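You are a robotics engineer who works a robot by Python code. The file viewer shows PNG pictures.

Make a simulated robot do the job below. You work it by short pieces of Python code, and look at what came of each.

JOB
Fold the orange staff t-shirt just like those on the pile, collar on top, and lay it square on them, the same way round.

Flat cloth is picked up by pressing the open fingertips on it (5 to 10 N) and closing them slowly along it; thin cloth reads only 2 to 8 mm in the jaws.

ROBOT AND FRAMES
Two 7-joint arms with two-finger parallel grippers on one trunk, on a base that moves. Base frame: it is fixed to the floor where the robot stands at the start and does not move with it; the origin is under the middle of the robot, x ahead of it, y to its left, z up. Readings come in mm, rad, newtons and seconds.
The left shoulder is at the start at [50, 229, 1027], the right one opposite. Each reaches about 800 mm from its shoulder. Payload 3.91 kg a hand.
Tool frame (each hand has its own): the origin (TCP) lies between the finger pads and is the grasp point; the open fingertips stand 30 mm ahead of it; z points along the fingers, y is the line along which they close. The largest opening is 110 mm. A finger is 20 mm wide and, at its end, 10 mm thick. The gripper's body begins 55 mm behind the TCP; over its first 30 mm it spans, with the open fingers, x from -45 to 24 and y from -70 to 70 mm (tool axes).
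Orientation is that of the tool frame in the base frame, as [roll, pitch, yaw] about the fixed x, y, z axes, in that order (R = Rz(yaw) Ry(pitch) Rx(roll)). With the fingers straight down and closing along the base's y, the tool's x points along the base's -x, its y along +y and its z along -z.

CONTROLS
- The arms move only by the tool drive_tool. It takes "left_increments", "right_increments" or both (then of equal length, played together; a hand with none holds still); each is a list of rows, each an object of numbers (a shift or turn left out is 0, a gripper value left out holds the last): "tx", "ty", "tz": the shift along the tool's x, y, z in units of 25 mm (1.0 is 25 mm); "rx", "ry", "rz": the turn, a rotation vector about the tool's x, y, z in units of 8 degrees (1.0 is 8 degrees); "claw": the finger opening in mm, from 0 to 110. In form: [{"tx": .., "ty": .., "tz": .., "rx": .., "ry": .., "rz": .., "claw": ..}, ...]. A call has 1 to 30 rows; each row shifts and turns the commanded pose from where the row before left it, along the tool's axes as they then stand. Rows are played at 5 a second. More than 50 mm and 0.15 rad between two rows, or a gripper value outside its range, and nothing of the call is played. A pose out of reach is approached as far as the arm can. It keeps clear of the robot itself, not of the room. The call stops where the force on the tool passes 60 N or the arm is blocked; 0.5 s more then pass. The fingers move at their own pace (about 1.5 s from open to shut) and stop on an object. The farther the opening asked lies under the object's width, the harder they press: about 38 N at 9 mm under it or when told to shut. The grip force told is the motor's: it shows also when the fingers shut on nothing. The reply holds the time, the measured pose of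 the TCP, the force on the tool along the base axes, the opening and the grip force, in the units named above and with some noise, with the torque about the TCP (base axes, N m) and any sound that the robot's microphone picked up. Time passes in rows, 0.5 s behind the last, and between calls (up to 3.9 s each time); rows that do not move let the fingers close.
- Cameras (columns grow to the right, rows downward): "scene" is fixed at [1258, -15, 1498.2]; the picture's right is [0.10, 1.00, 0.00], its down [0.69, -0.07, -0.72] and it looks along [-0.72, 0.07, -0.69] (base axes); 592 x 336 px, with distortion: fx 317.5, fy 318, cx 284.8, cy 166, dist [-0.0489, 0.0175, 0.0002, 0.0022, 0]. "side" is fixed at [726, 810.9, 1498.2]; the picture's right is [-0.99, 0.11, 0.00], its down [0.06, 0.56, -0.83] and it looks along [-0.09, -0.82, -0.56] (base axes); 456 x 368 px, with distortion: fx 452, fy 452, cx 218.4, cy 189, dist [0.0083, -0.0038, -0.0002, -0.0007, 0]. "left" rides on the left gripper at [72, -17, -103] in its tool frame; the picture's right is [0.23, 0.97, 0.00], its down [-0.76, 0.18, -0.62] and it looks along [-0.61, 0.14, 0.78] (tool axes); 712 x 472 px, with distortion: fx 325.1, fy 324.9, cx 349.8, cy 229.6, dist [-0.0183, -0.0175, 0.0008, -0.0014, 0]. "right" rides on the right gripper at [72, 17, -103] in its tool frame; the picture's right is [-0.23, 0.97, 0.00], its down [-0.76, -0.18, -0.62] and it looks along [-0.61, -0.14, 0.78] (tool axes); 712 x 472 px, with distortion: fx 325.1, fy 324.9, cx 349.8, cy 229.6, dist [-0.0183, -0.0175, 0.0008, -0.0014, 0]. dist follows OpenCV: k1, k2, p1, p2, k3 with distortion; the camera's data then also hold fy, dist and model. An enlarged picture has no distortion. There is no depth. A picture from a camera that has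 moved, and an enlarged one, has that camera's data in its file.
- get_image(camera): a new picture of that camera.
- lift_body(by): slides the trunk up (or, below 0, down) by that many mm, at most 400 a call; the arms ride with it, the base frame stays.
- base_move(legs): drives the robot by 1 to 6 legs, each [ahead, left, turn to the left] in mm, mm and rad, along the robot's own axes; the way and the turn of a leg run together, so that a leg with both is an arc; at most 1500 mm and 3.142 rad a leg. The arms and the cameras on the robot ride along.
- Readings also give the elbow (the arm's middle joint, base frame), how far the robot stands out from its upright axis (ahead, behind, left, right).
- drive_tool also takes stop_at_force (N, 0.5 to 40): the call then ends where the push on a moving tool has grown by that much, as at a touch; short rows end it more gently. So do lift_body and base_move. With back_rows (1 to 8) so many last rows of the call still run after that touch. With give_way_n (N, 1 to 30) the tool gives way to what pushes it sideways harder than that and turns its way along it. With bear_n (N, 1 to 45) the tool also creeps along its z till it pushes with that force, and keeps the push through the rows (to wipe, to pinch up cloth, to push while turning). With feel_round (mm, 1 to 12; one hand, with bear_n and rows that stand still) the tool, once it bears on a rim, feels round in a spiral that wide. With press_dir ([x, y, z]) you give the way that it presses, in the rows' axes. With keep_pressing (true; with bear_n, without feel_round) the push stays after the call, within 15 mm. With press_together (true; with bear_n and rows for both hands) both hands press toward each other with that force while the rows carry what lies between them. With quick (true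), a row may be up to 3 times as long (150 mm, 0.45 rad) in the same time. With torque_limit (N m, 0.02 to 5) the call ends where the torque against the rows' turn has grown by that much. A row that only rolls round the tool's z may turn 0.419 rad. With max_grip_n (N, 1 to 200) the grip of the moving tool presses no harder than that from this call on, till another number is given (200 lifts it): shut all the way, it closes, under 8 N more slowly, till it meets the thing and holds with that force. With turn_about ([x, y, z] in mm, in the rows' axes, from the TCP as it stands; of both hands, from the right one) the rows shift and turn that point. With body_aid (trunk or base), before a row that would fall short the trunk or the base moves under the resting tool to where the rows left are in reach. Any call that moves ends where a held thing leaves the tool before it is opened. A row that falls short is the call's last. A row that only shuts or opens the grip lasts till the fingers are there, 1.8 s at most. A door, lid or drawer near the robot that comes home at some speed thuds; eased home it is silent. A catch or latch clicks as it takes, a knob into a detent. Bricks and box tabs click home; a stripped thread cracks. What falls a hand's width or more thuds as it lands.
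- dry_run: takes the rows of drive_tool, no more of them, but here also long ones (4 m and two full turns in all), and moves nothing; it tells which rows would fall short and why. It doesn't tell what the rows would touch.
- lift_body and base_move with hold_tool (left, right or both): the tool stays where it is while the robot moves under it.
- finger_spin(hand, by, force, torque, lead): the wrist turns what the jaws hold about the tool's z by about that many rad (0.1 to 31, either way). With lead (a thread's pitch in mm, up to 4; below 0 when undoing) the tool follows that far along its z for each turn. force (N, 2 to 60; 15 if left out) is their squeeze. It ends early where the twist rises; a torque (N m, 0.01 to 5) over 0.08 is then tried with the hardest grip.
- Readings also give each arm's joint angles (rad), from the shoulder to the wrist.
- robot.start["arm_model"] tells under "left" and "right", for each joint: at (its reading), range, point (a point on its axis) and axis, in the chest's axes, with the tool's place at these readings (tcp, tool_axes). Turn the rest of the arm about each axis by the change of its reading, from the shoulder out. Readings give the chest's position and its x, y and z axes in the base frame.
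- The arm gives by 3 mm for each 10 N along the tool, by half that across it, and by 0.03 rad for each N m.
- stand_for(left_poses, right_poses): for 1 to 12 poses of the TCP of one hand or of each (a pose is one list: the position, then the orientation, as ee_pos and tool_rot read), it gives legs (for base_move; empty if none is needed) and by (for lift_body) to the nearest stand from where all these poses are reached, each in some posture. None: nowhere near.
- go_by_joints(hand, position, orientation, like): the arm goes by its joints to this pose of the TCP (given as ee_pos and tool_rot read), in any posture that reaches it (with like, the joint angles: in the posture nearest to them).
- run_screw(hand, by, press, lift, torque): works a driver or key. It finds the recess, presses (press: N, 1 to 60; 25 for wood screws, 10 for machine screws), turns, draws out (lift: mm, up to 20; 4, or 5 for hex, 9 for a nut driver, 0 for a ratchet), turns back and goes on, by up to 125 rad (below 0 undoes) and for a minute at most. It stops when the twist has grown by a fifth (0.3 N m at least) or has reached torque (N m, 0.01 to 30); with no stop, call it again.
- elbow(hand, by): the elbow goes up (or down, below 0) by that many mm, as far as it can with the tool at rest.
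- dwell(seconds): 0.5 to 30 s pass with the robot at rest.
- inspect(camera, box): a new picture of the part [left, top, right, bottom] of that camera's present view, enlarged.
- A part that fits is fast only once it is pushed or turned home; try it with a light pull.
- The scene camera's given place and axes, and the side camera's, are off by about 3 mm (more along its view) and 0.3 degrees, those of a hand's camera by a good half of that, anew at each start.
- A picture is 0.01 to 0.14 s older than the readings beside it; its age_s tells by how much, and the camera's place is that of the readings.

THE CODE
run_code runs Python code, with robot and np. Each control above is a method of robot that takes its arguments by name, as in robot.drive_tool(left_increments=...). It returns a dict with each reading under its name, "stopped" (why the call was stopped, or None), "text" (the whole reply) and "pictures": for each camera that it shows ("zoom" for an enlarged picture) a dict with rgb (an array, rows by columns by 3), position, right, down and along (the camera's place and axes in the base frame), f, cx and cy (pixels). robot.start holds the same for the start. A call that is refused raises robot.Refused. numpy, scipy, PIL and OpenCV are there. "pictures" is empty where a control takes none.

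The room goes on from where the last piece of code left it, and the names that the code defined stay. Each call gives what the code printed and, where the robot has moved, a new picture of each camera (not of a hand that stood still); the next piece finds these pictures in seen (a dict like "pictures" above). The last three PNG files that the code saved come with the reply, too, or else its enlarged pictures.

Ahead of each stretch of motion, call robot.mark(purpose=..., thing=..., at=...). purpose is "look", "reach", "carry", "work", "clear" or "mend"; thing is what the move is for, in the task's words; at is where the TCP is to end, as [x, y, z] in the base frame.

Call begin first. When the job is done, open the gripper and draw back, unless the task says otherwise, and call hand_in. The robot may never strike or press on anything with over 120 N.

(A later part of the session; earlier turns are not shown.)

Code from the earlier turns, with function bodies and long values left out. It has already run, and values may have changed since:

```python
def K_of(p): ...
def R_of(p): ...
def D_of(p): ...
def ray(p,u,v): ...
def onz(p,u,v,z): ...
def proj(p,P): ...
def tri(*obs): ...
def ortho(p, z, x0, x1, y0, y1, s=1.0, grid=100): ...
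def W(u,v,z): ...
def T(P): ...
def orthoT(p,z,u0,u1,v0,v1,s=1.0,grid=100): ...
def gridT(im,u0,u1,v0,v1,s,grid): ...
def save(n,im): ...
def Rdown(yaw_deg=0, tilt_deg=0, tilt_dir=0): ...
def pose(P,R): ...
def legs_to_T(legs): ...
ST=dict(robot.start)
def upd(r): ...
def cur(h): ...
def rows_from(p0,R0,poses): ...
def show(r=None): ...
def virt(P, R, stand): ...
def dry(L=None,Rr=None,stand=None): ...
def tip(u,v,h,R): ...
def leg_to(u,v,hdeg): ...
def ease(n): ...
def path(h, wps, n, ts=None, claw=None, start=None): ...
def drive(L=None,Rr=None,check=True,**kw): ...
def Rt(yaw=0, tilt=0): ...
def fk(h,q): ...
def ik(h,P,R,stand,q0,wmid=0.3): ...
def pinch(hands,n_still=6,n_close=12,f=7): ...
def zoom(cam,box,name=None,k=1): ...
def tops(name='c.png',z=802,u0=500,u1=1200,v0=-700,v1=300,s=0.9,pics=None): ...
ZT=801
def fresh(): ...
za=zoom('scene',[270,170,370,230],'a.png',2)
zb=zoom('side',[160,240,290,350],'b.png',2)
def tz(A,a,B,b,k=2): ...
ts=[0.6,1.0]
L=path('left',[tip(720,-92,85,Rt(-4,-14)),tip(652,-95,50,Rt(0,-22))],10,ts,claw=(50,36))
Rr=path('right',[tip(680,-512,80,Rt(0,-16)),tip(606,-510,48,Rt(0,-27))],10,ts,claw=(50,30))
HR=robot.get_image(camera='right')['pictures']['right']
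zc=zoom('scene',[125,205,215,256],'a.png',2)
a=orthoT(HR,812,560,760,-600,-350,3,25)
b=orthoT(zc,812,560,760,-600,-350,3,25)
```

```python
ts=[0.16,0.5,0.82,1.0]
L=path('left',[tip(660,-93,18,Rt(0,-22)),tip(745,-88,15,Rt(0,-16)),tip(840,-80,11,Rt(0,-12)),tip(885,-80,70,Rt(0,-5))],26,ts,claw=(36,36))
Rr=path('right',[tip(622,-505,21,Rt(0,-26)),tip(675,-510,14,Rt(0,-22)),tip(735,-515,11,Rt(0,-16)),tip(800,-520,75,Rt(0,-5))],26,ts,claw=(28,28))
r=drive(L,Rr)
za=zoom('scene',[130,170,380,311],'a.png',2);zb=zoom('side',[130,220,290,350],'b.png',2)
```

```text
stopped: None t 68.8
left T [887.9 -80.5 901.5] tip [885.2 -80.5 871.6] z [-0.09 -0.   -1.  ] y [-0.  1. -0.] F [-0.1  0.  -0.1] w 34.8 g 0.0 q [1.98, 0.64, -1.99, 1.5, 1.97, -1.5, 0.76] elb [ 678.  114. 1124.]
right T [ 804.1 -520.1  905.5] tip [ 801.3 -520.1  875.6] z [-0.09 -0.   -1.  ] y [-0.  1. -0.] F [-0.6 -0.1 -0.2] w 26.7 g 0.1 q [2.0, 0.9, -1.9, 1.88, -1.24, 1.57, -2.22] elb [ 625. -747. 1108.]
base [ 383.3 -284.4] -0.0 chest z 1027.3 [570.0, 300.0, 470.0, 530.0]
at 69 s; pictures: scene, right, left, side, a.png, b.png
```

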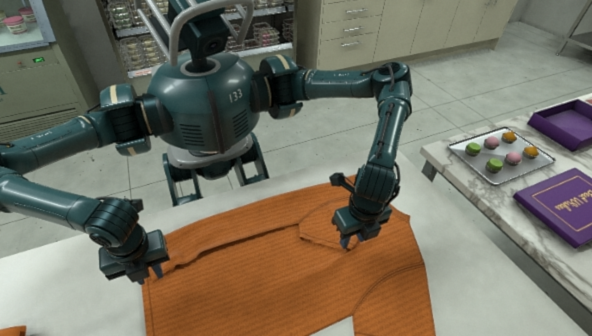

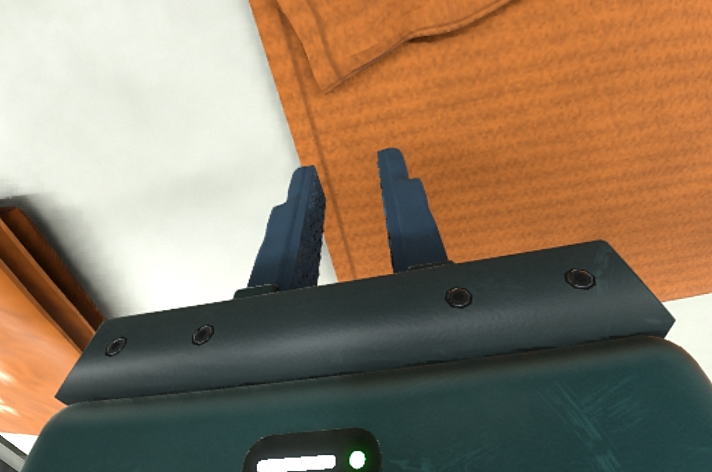

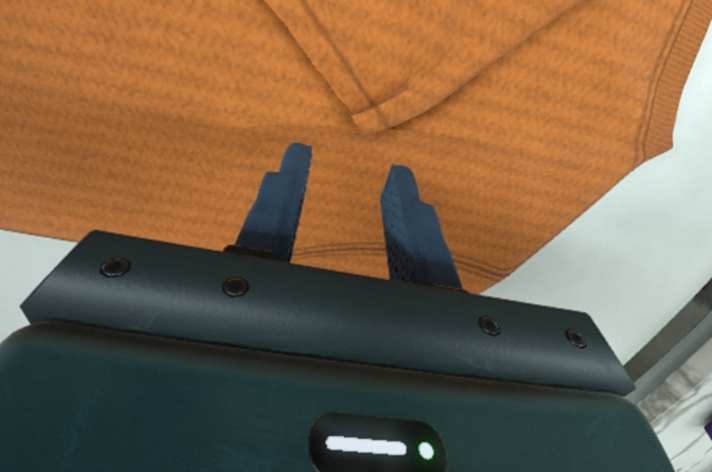

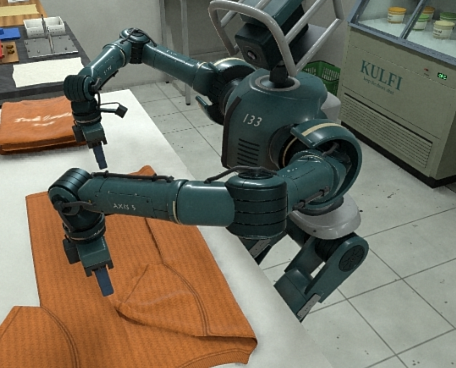

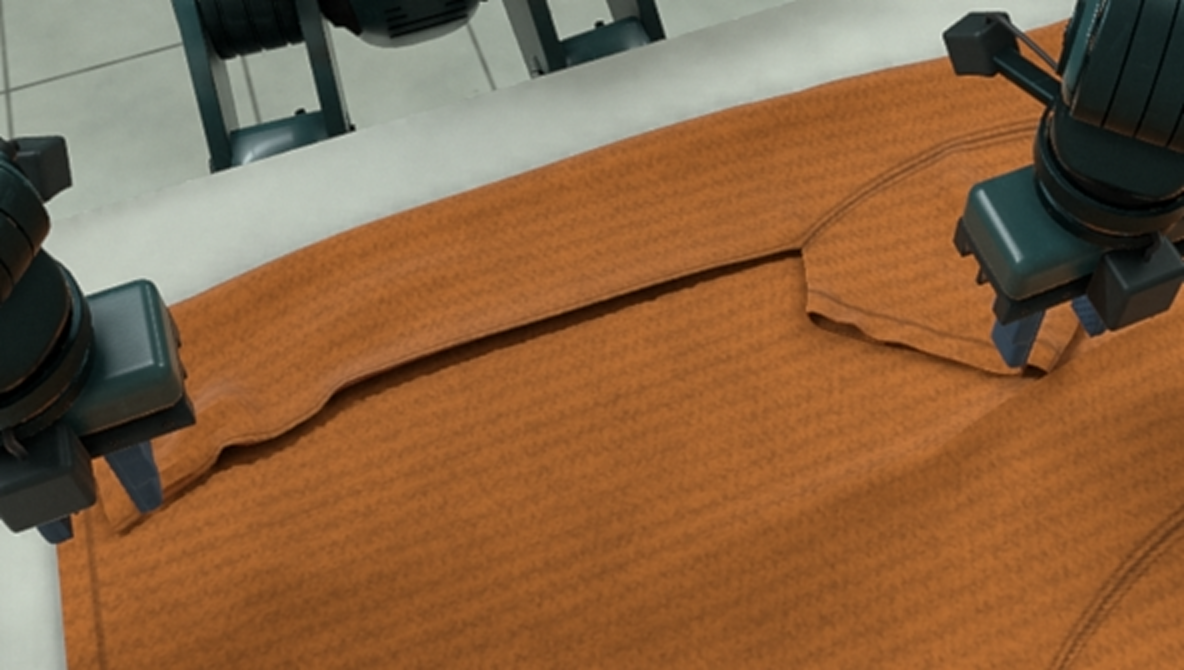

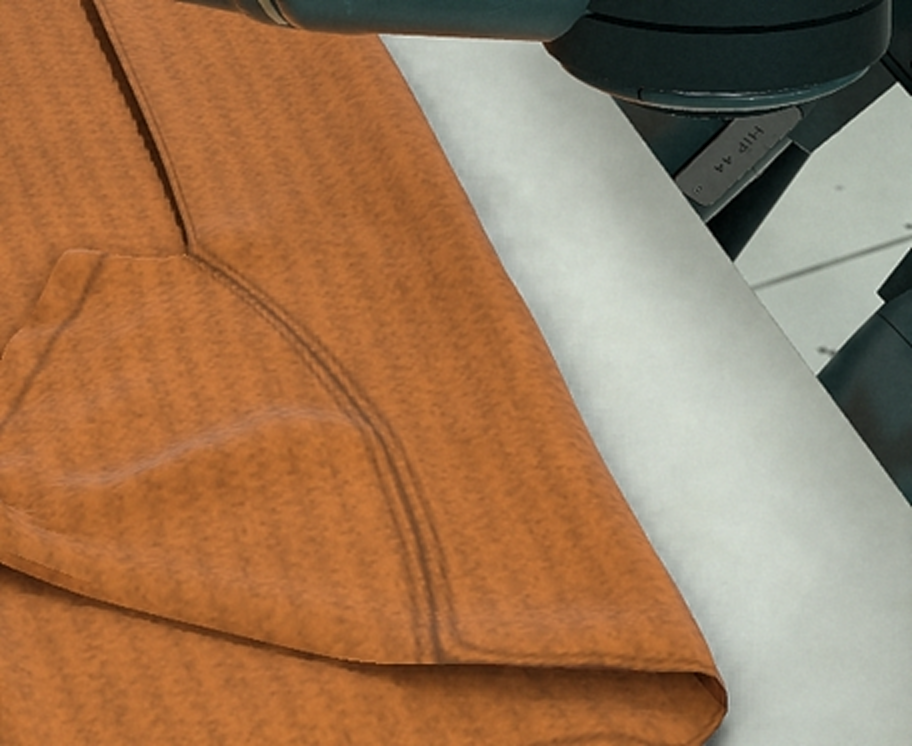

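```python
F1=fresh();tops(pics=F1,u0=530,u1=1200,z=804,s=1.0)
a=orthoT(seen['left'],804,700,1150,-620,200,1.1,50);b=orthoT(seen['right'],804,700,1150,-620,200,1.1,50);save('a.png',np.vstack([a,b]))
```

```text
at 69 s; pictures: c.png, a.png
```

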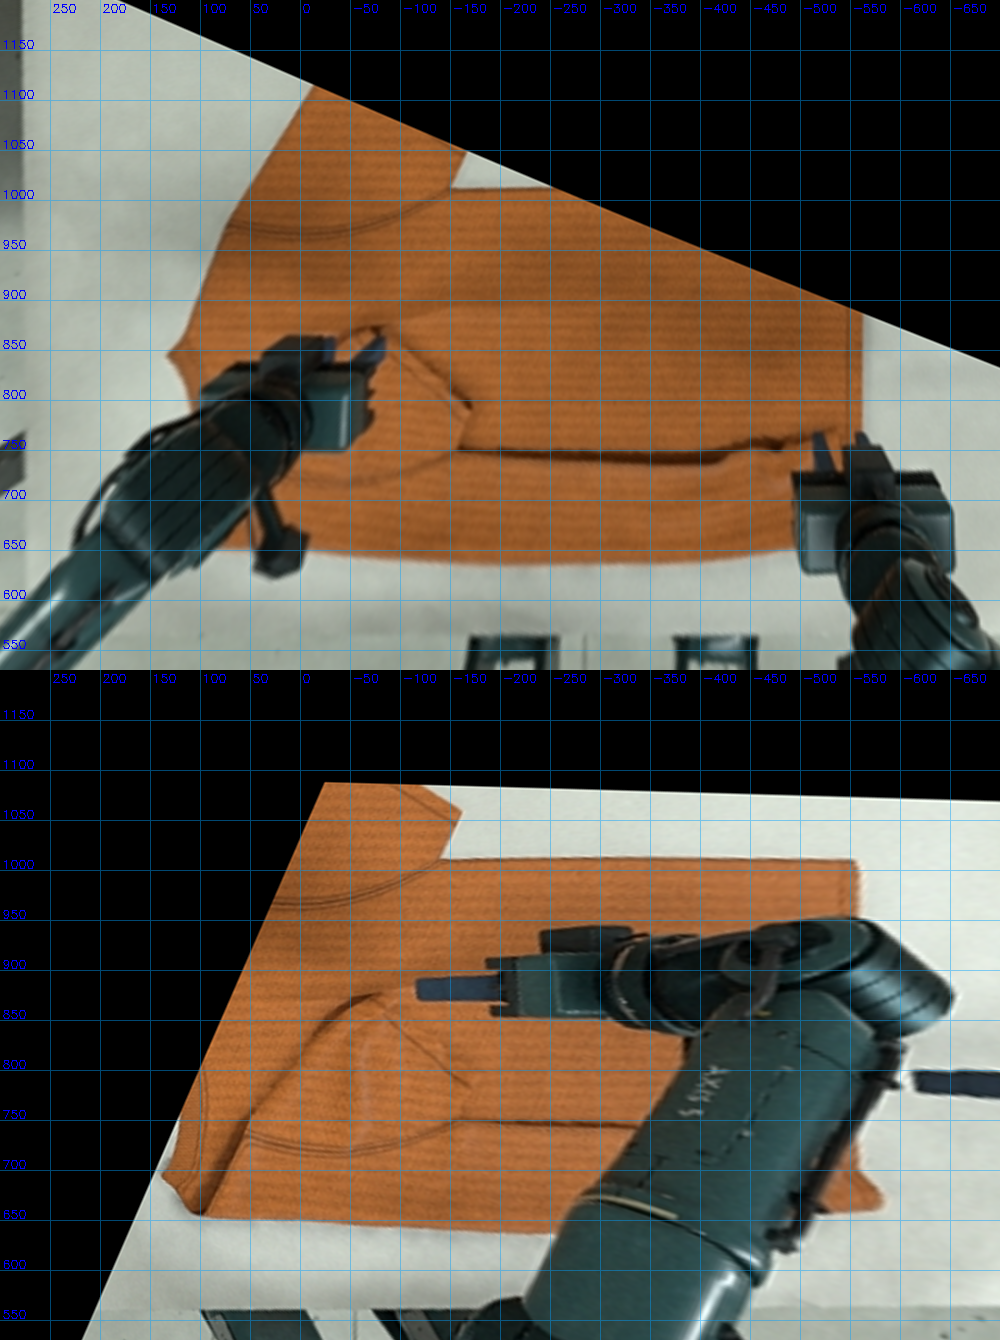

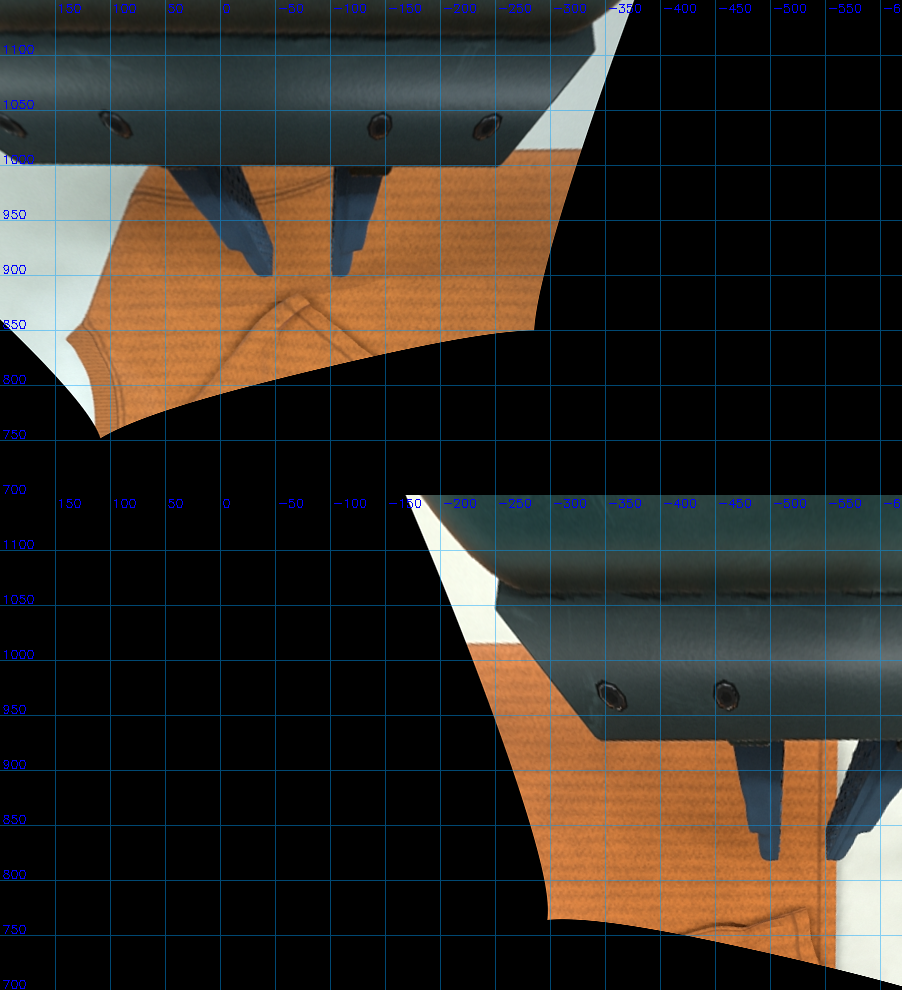

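```python
robot.mark(purpose='reach',thing='far sleeve and hem corner of the orange t-shirt',at=W(1085,-90,ZT+30).tolist())
L=path('left',[tip(1085,-88,45,Rt(-30,22))],10,claw=(36,48));Rr=path('right',[tip(990,-518,45,Rt(0,3))],10,claw=(28,48))
r=drive(L,Rr)
HL=robot.get_image(camera='left')['pictures']['left'];HR=robot.get_image(camera='right')['pictures']['right']
a=orthoT(HL,804,880,1200,-280,120,2,25);b=orthoT(HR,804,880,1200,-700,-400,2,25);save('a.png',np.hstack([a,b]))
```

```text
stopped: None t 71.4
left T [1075.7  -83.   873.4] tip [1085.4  -88.5  845.5] z [ 0.32 -0.18 -0.93] y [0.5  0.86 0.01] F [-0.1  0.   0.1] w 46.7 g 0.0 q [1.7, 0.4, -1.8, 0.79, 1.84, -1.15, -0.16] elb [ 729.   44. 1060.]
right T [ 987.4 -518.2  876.1] tip [ 989.1 -518.2  846.1] z [ 0.06  0.   -1.  ] y [-0.  1.  0.] F [-0.1 -0.5  0. ] w 48.9 g 0.0 q [1.79, 0.52, -1.87, 1.08, -1.34, 1.44, -2.62] elb [ 708. -652. 1083.]
base [ 383.3 -284.4] -0.0 chest z 1028.6 [720.0, 300.0, 400.0, 430.0]
at 71 s; pictures: scene, right, left, side, a.png
```

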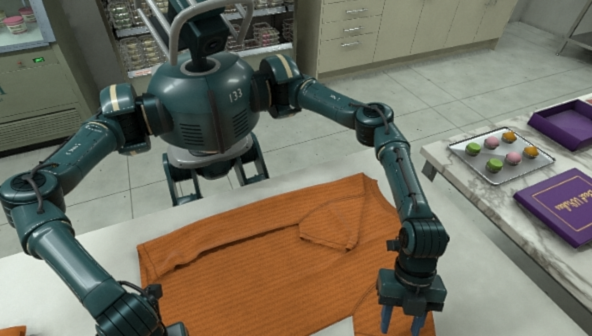

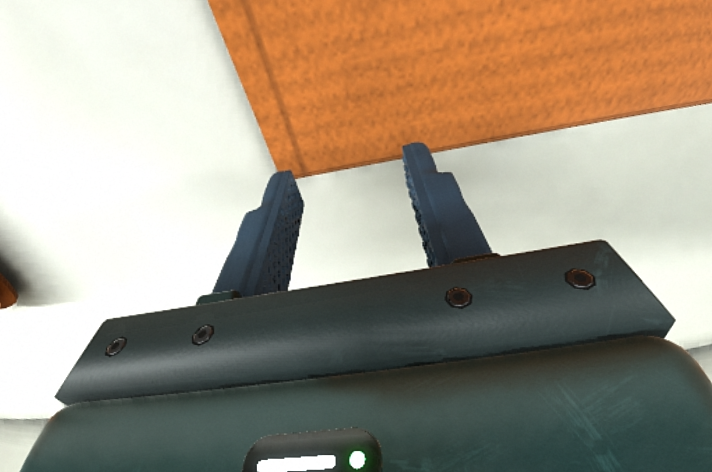

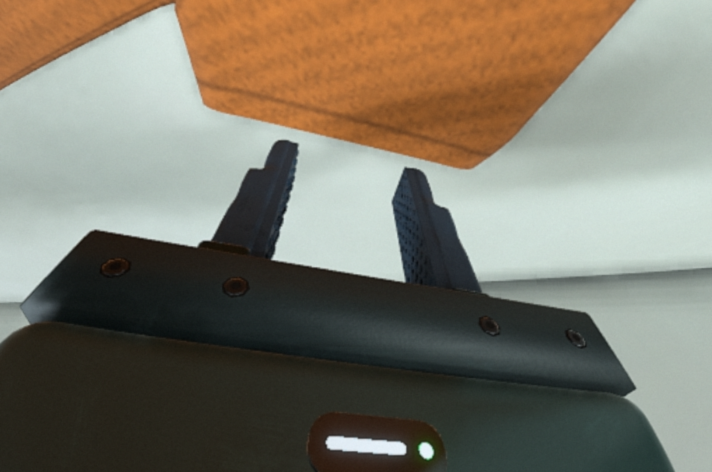

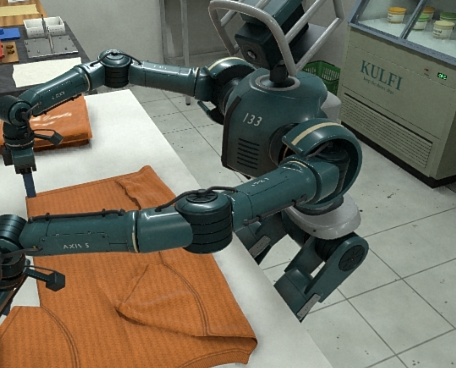

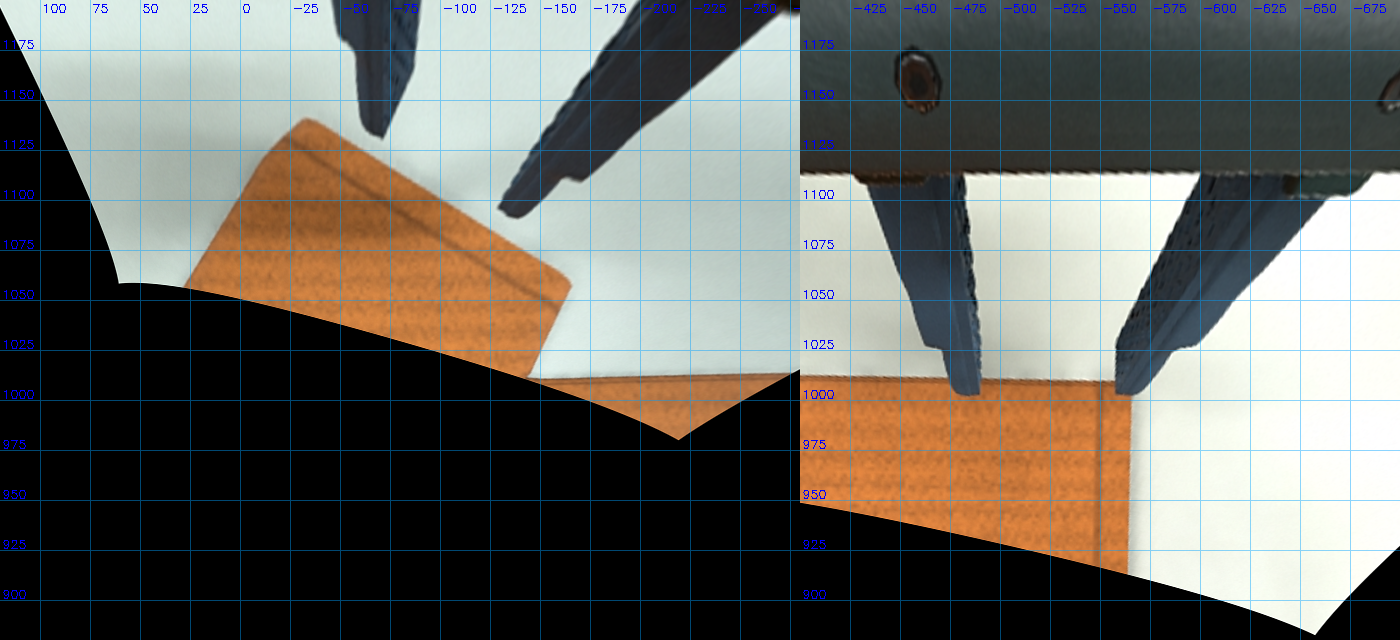

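```python
GL=np.array([1099,-84.]);GR=np.array([993,-523.])
RL=Rt(-32,26)
L=path('left',[tip(GL[0]-3,GL[1]+2,14,RL)],5);Rr=path('right',[tip(GR[0],GR[1],10,Rt(0,0))],5)
r=drive(L,Rr)
def pinch(spec,n_still=3,steps=(0.85,0.7,0.55,0.4,0.25,0.0),f=7):
    # spec: {hand: sideways shift along tool y over the whole closing, mm}
    a={}
    for h,sh in spec.items():
        w=ST[h+'_width'];rows=[dict(tz=0.0) for _ in range(n_still)];last=1.0
        for s in steps:
            rows.append(dict(claw=float(w*s),ty=float(sh*(last-s)/25)));last=s
        a[h+'_increments']=rows+[dict(claw=0.0)]
    r=robot.drive_tool(**a,bear_n=f);show(r);return r
if r: r=pinch({'left':0,'right':12})
zoom('right',[260,100,450,226],'a.png');zoom('left',[260,100,450,226],'b.png');tops(pics=fresh(),u0=530,u1=1200,z=804,s=0.9)
```

```text
stopped: None t 72.9
left T [1084.2  -75.5  842.3] tip [1095.5  -82.5  815.4] z [ 0.38 -0.23 -0.9 ] y [0.53 0.85 0.  ] F [-0.1  0.3  0.1] w 46.7 g 0.0 q [1.62, 0.44, -1.76, 0.8, 1.83, -1.03, -0.23] elb [ 726.   55. 1038.]
right T [ 993.2 -522.9  841.5] tip [ 993.4 -523.   811.5] z [ 0. -0. -1.] y [ 0.  1. -0.] F [-0.3 -0.1 -0.1] w 48.9 g 0.0 q [1.71, 0.47, -1.88, 0.97, -1.33, 1.44, -2.67] elb [ 717. -640. 1063.]
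base [ 383.3 -284.5] -0.0 chest z 1028.6 [730.0, 300.0, 400.0, 420.0]
stopped: None t 75.5
left T [1088.9  -78.8  836. ] tip [1100.2  -86.1  809.2] z [ 0.37 -0.24 -0.89] y [ 0.53  0.85 -0.01] F [-0.5 -0.4  6.8] w 4.3 g 14.6 q [1.59, 0.4, -1.74, 0.73, 1.84, -1.03, -0.28] elb [ 730.   44. 1031.]
right T [ 993.1 -511.9  834.1] tip [ 993.3 -511.9  804.1] z [ 0.01  0.   -1.  ] y [0. 1. 0.] F [-0.7 -1.   6.1] w 3.8 g 38.2 q [1.7, 0.45, -1.87, 0.97, -1.34, 1.43, -2.65] elb [ 720. -633. 1059.]
base [ 383.3 -284.4] -0.0 chest z 1028.7 [730.0, 300.0, 390.0, 410.0]
at 76 s; pictures: scene, right, left, side, a.png, b.png, c.png
```

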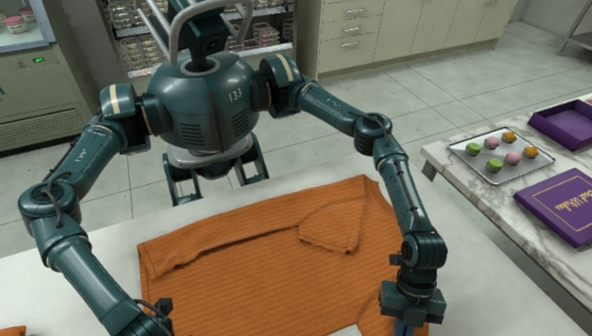

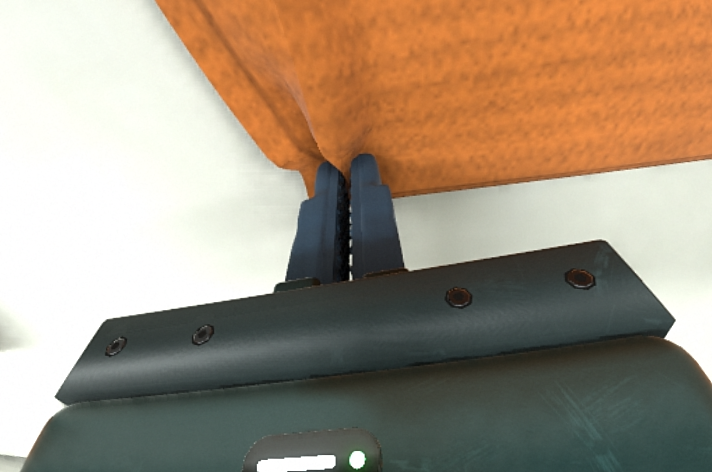

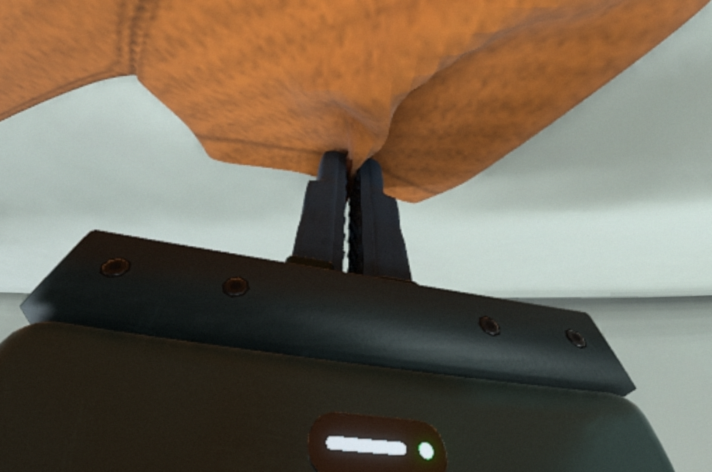

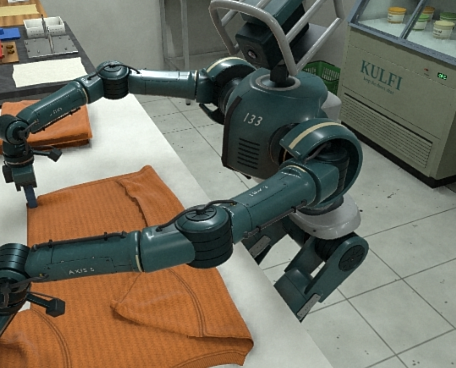

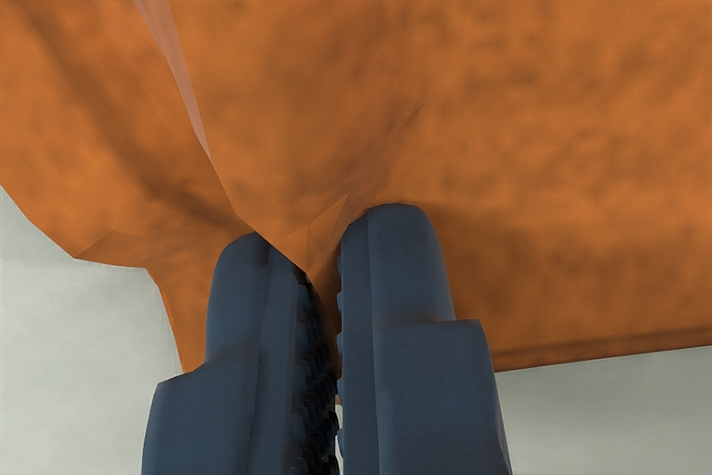

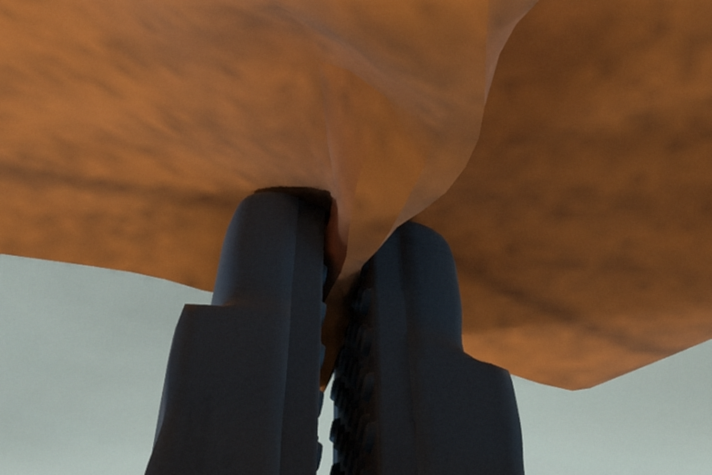

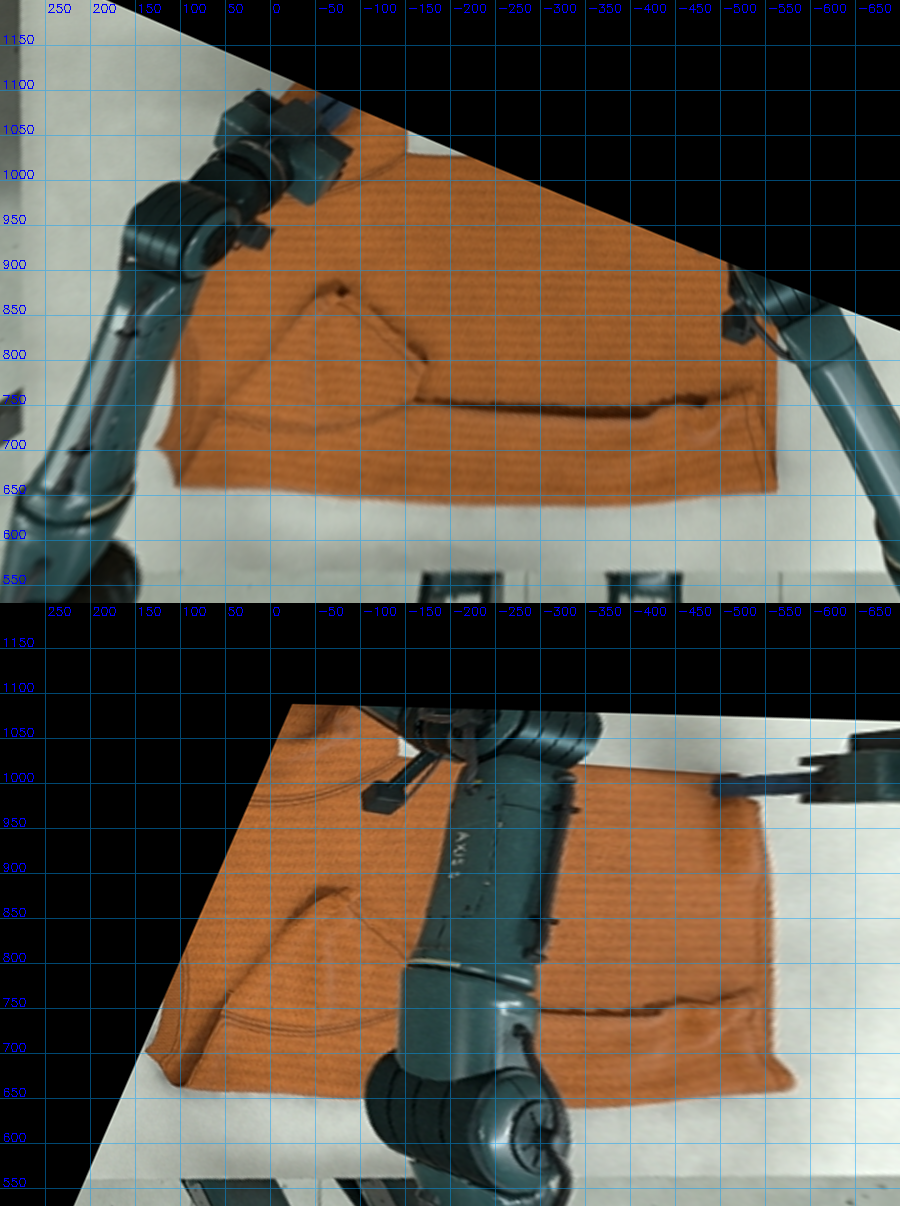

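```python
robot.mark(purpose='work',thing='orange t-shirt: fold the far side in',at=W(825,-68,ZT+50).tolist())
ts=[0.2,0.47,0.74,1.0]
L=path('left',[tip(1086,-84,52,Rt(-28,32)),tip(1030,-80,88,Rt(-16,42)),tip(950,-74,95,Rt(0,48)),tip(875,-68,80,Rt(14,48))],22,ts,claw=(0,0))
Rr=path('right',[tip(988,-511,28,Rt(0,12)),tip(966,-510,48,Rt(0,30)),tip(936,-509,55,Rt(0,44)),tip(908,-508,48,Rt(0,50))],22,ts,claw=(0,0))
r=drive(L,Rr)
if r:
    tops(pics=fresh(),u0=530,u1=1200,z=806,s=0.9);za=zoom('scene',[130,170,450,336],'a.png',2);zb=zoom('side',[0,160,260,368],'b.png',2)
```

```text
stopped: None t 80.4
left T [853.9 -74.5 896.2] tip [875.6 -68.9 876.2] z [ 0.72  0.19 -0.67] y [-0.24  0.97  0.01] F [ 0.1  0.1 -0.4] w 4.1 g 13.7 q [1.89, 0.9, -1.94, 2.3, 0.79, -1.46, 1.75] elb [ 637.  173. 1085.]
right T [ 886.1 -507.4  865. ] tip [ 908.8 -507.4  845.5] z [ 0.76 -0.   -0.65] y [-0.  1. -0.] F [-0.1 -0.1  0. ] w 3.5 g 38.3 q [1.83, 1.0, -2.0, 2.21, -2.49, 1.11, -1.63] elb [ 611. -767. 1065.]
base [ 383.3 -284.4] -0.0 chest z 1027.6 [530.0, 300.0, 520.0, 540.0]
at 82 s; pictures: scene, right, left, side, c.png, a.png, b.png
```

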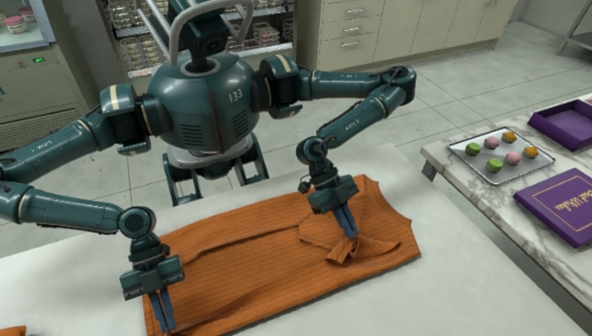

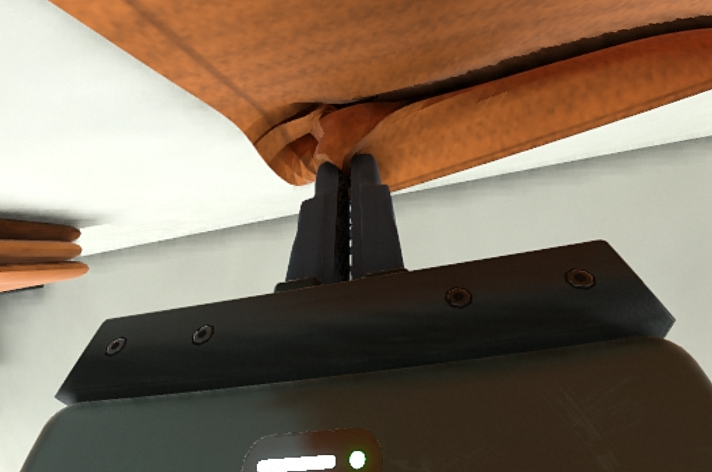

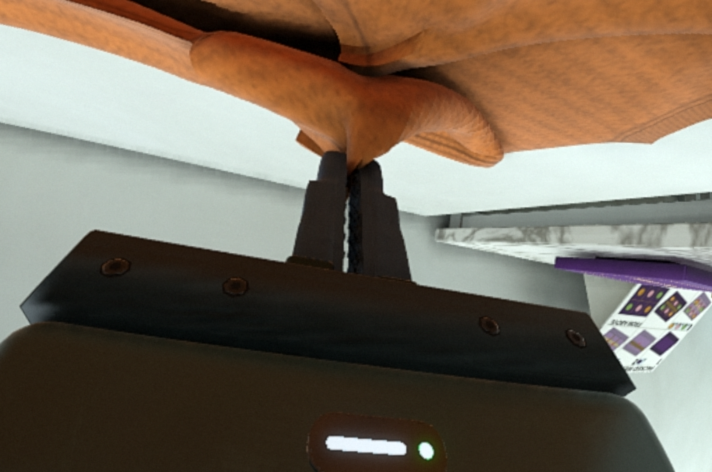

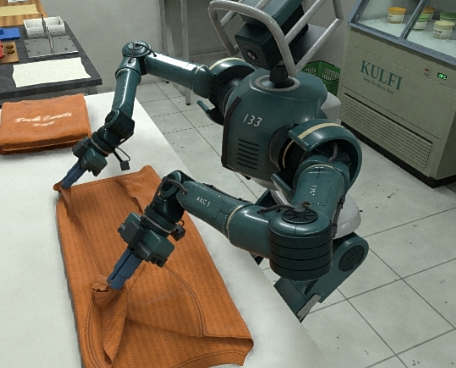

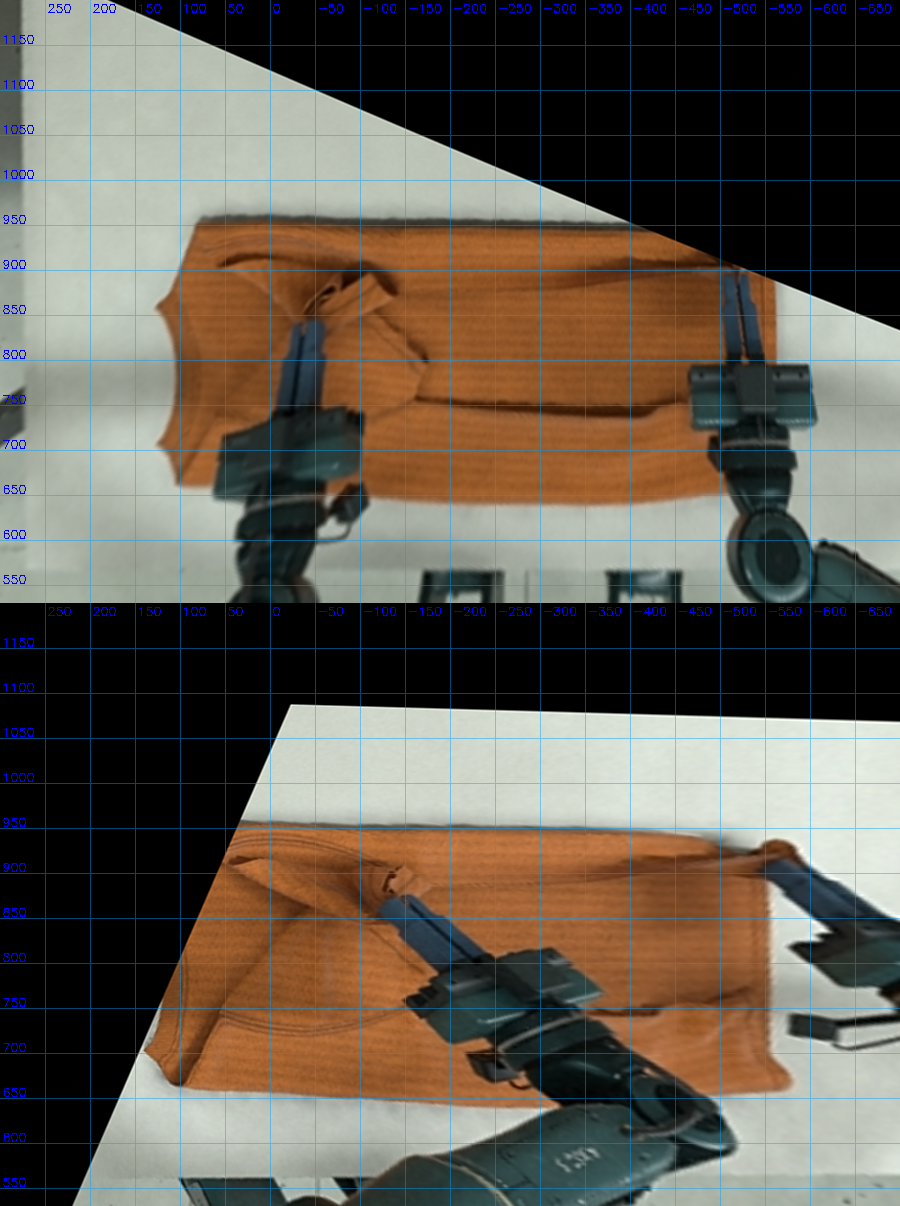

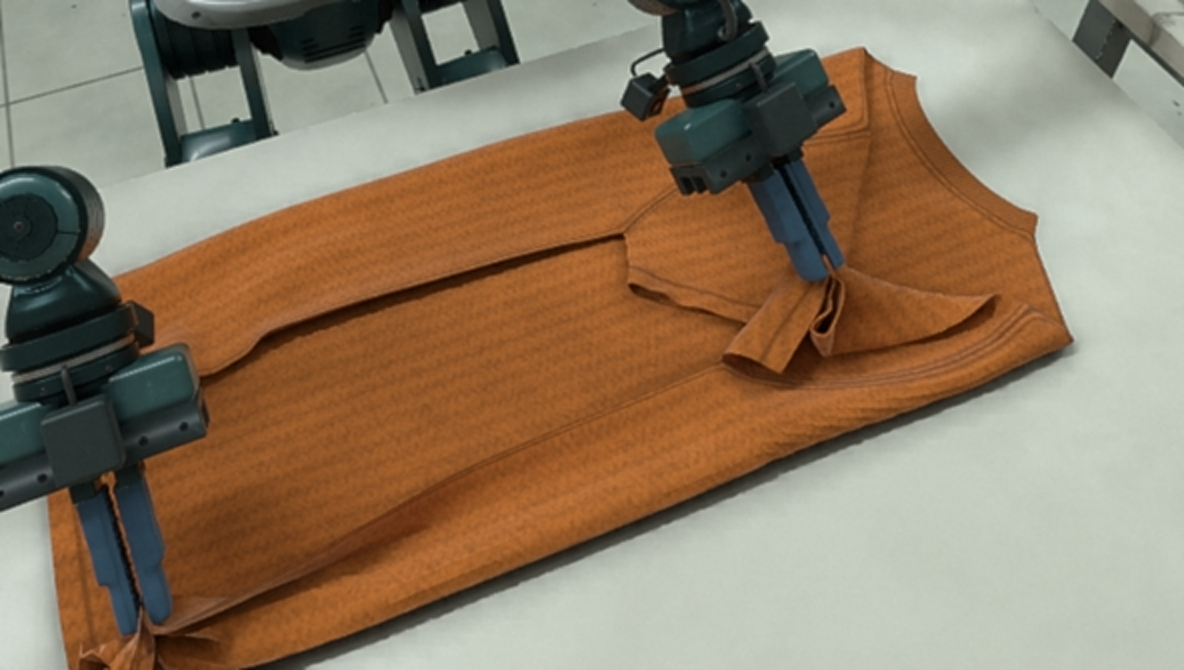

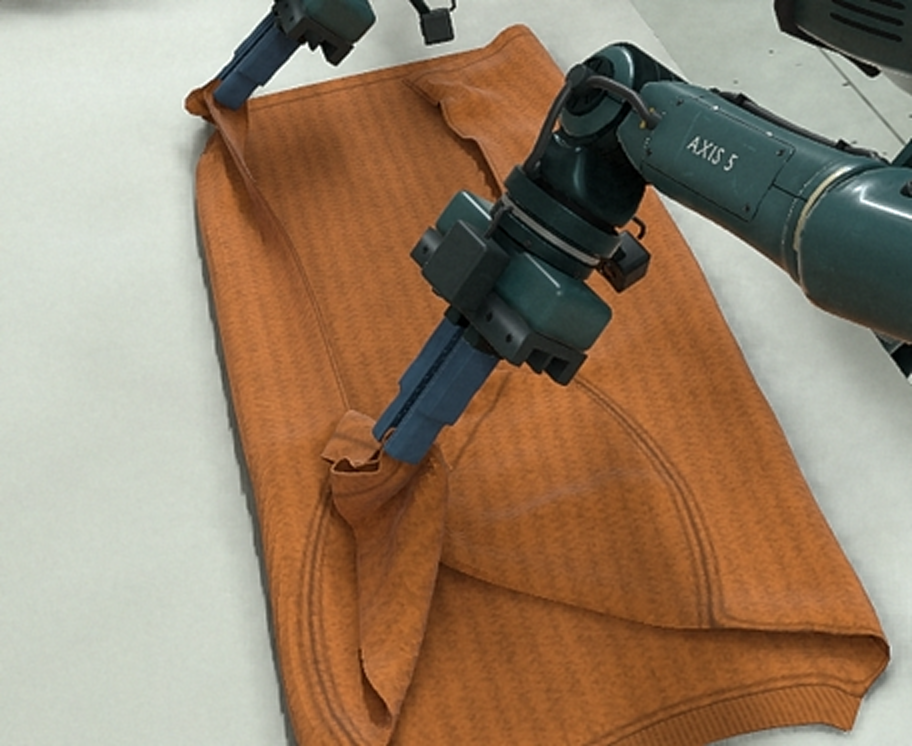

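```python
PILE_R1=zoom('right',[0,190,150,310])
ts=[0.55,1.0]
L=path('left',[tip(828,-68,70,Rt(16,42)),tip(797,-68,34,Rt(16,35))],10,ts,claw=(0,0))
Rr=path('right',[tip(897,-508,39,Rt(0,50)),tip(886,-508,27,Rt(0,48))],10,ts,claw=(0,0))
r=drive(L,Rr)
if r:
    tops(pics=fresh(),u0=530,u1=1100,z=806,s=1.0);za=zoom('scene',[130,170,450,336],'a.png',2);zb=zoom('side',[0,160,260,368],'b.png',2)
```

```text
stopped: None t 84.6
left T [780.1 -72.4 859.4] tip [796.7 -67.6 834.8] z [ 0.55  0.16 -0.82] y [-0.28  0.96  0.  ] F [ 0.4 -0.7 -0.1] w 4.1 g 13.1 q [1.85, 0.97, -1.92, 2.45, 0.97, -1.5, 1.82] elb [ 622.  187. 1074.]
right T [ 863.2 -507.2  847.6] tip [ 885.6 -507.2  827.6] z [ 0.75  0.   -0.67] y [0. 1. 0.] F [-0.1 -0.5  0.4] w 3.5 g 38.6 q [1.78, 1.03, -2.02, 2.28, -2.55, 1.14, -1.58] elb [ 607. -772. 1057.]
base [ 383.3 -284.5] -0.0 chest z 1028.6 [510.0, 300.0, 540.0, 550.0]
at 86 s; pictures: scene, right, left, side, c.png, a.png, b.png
```

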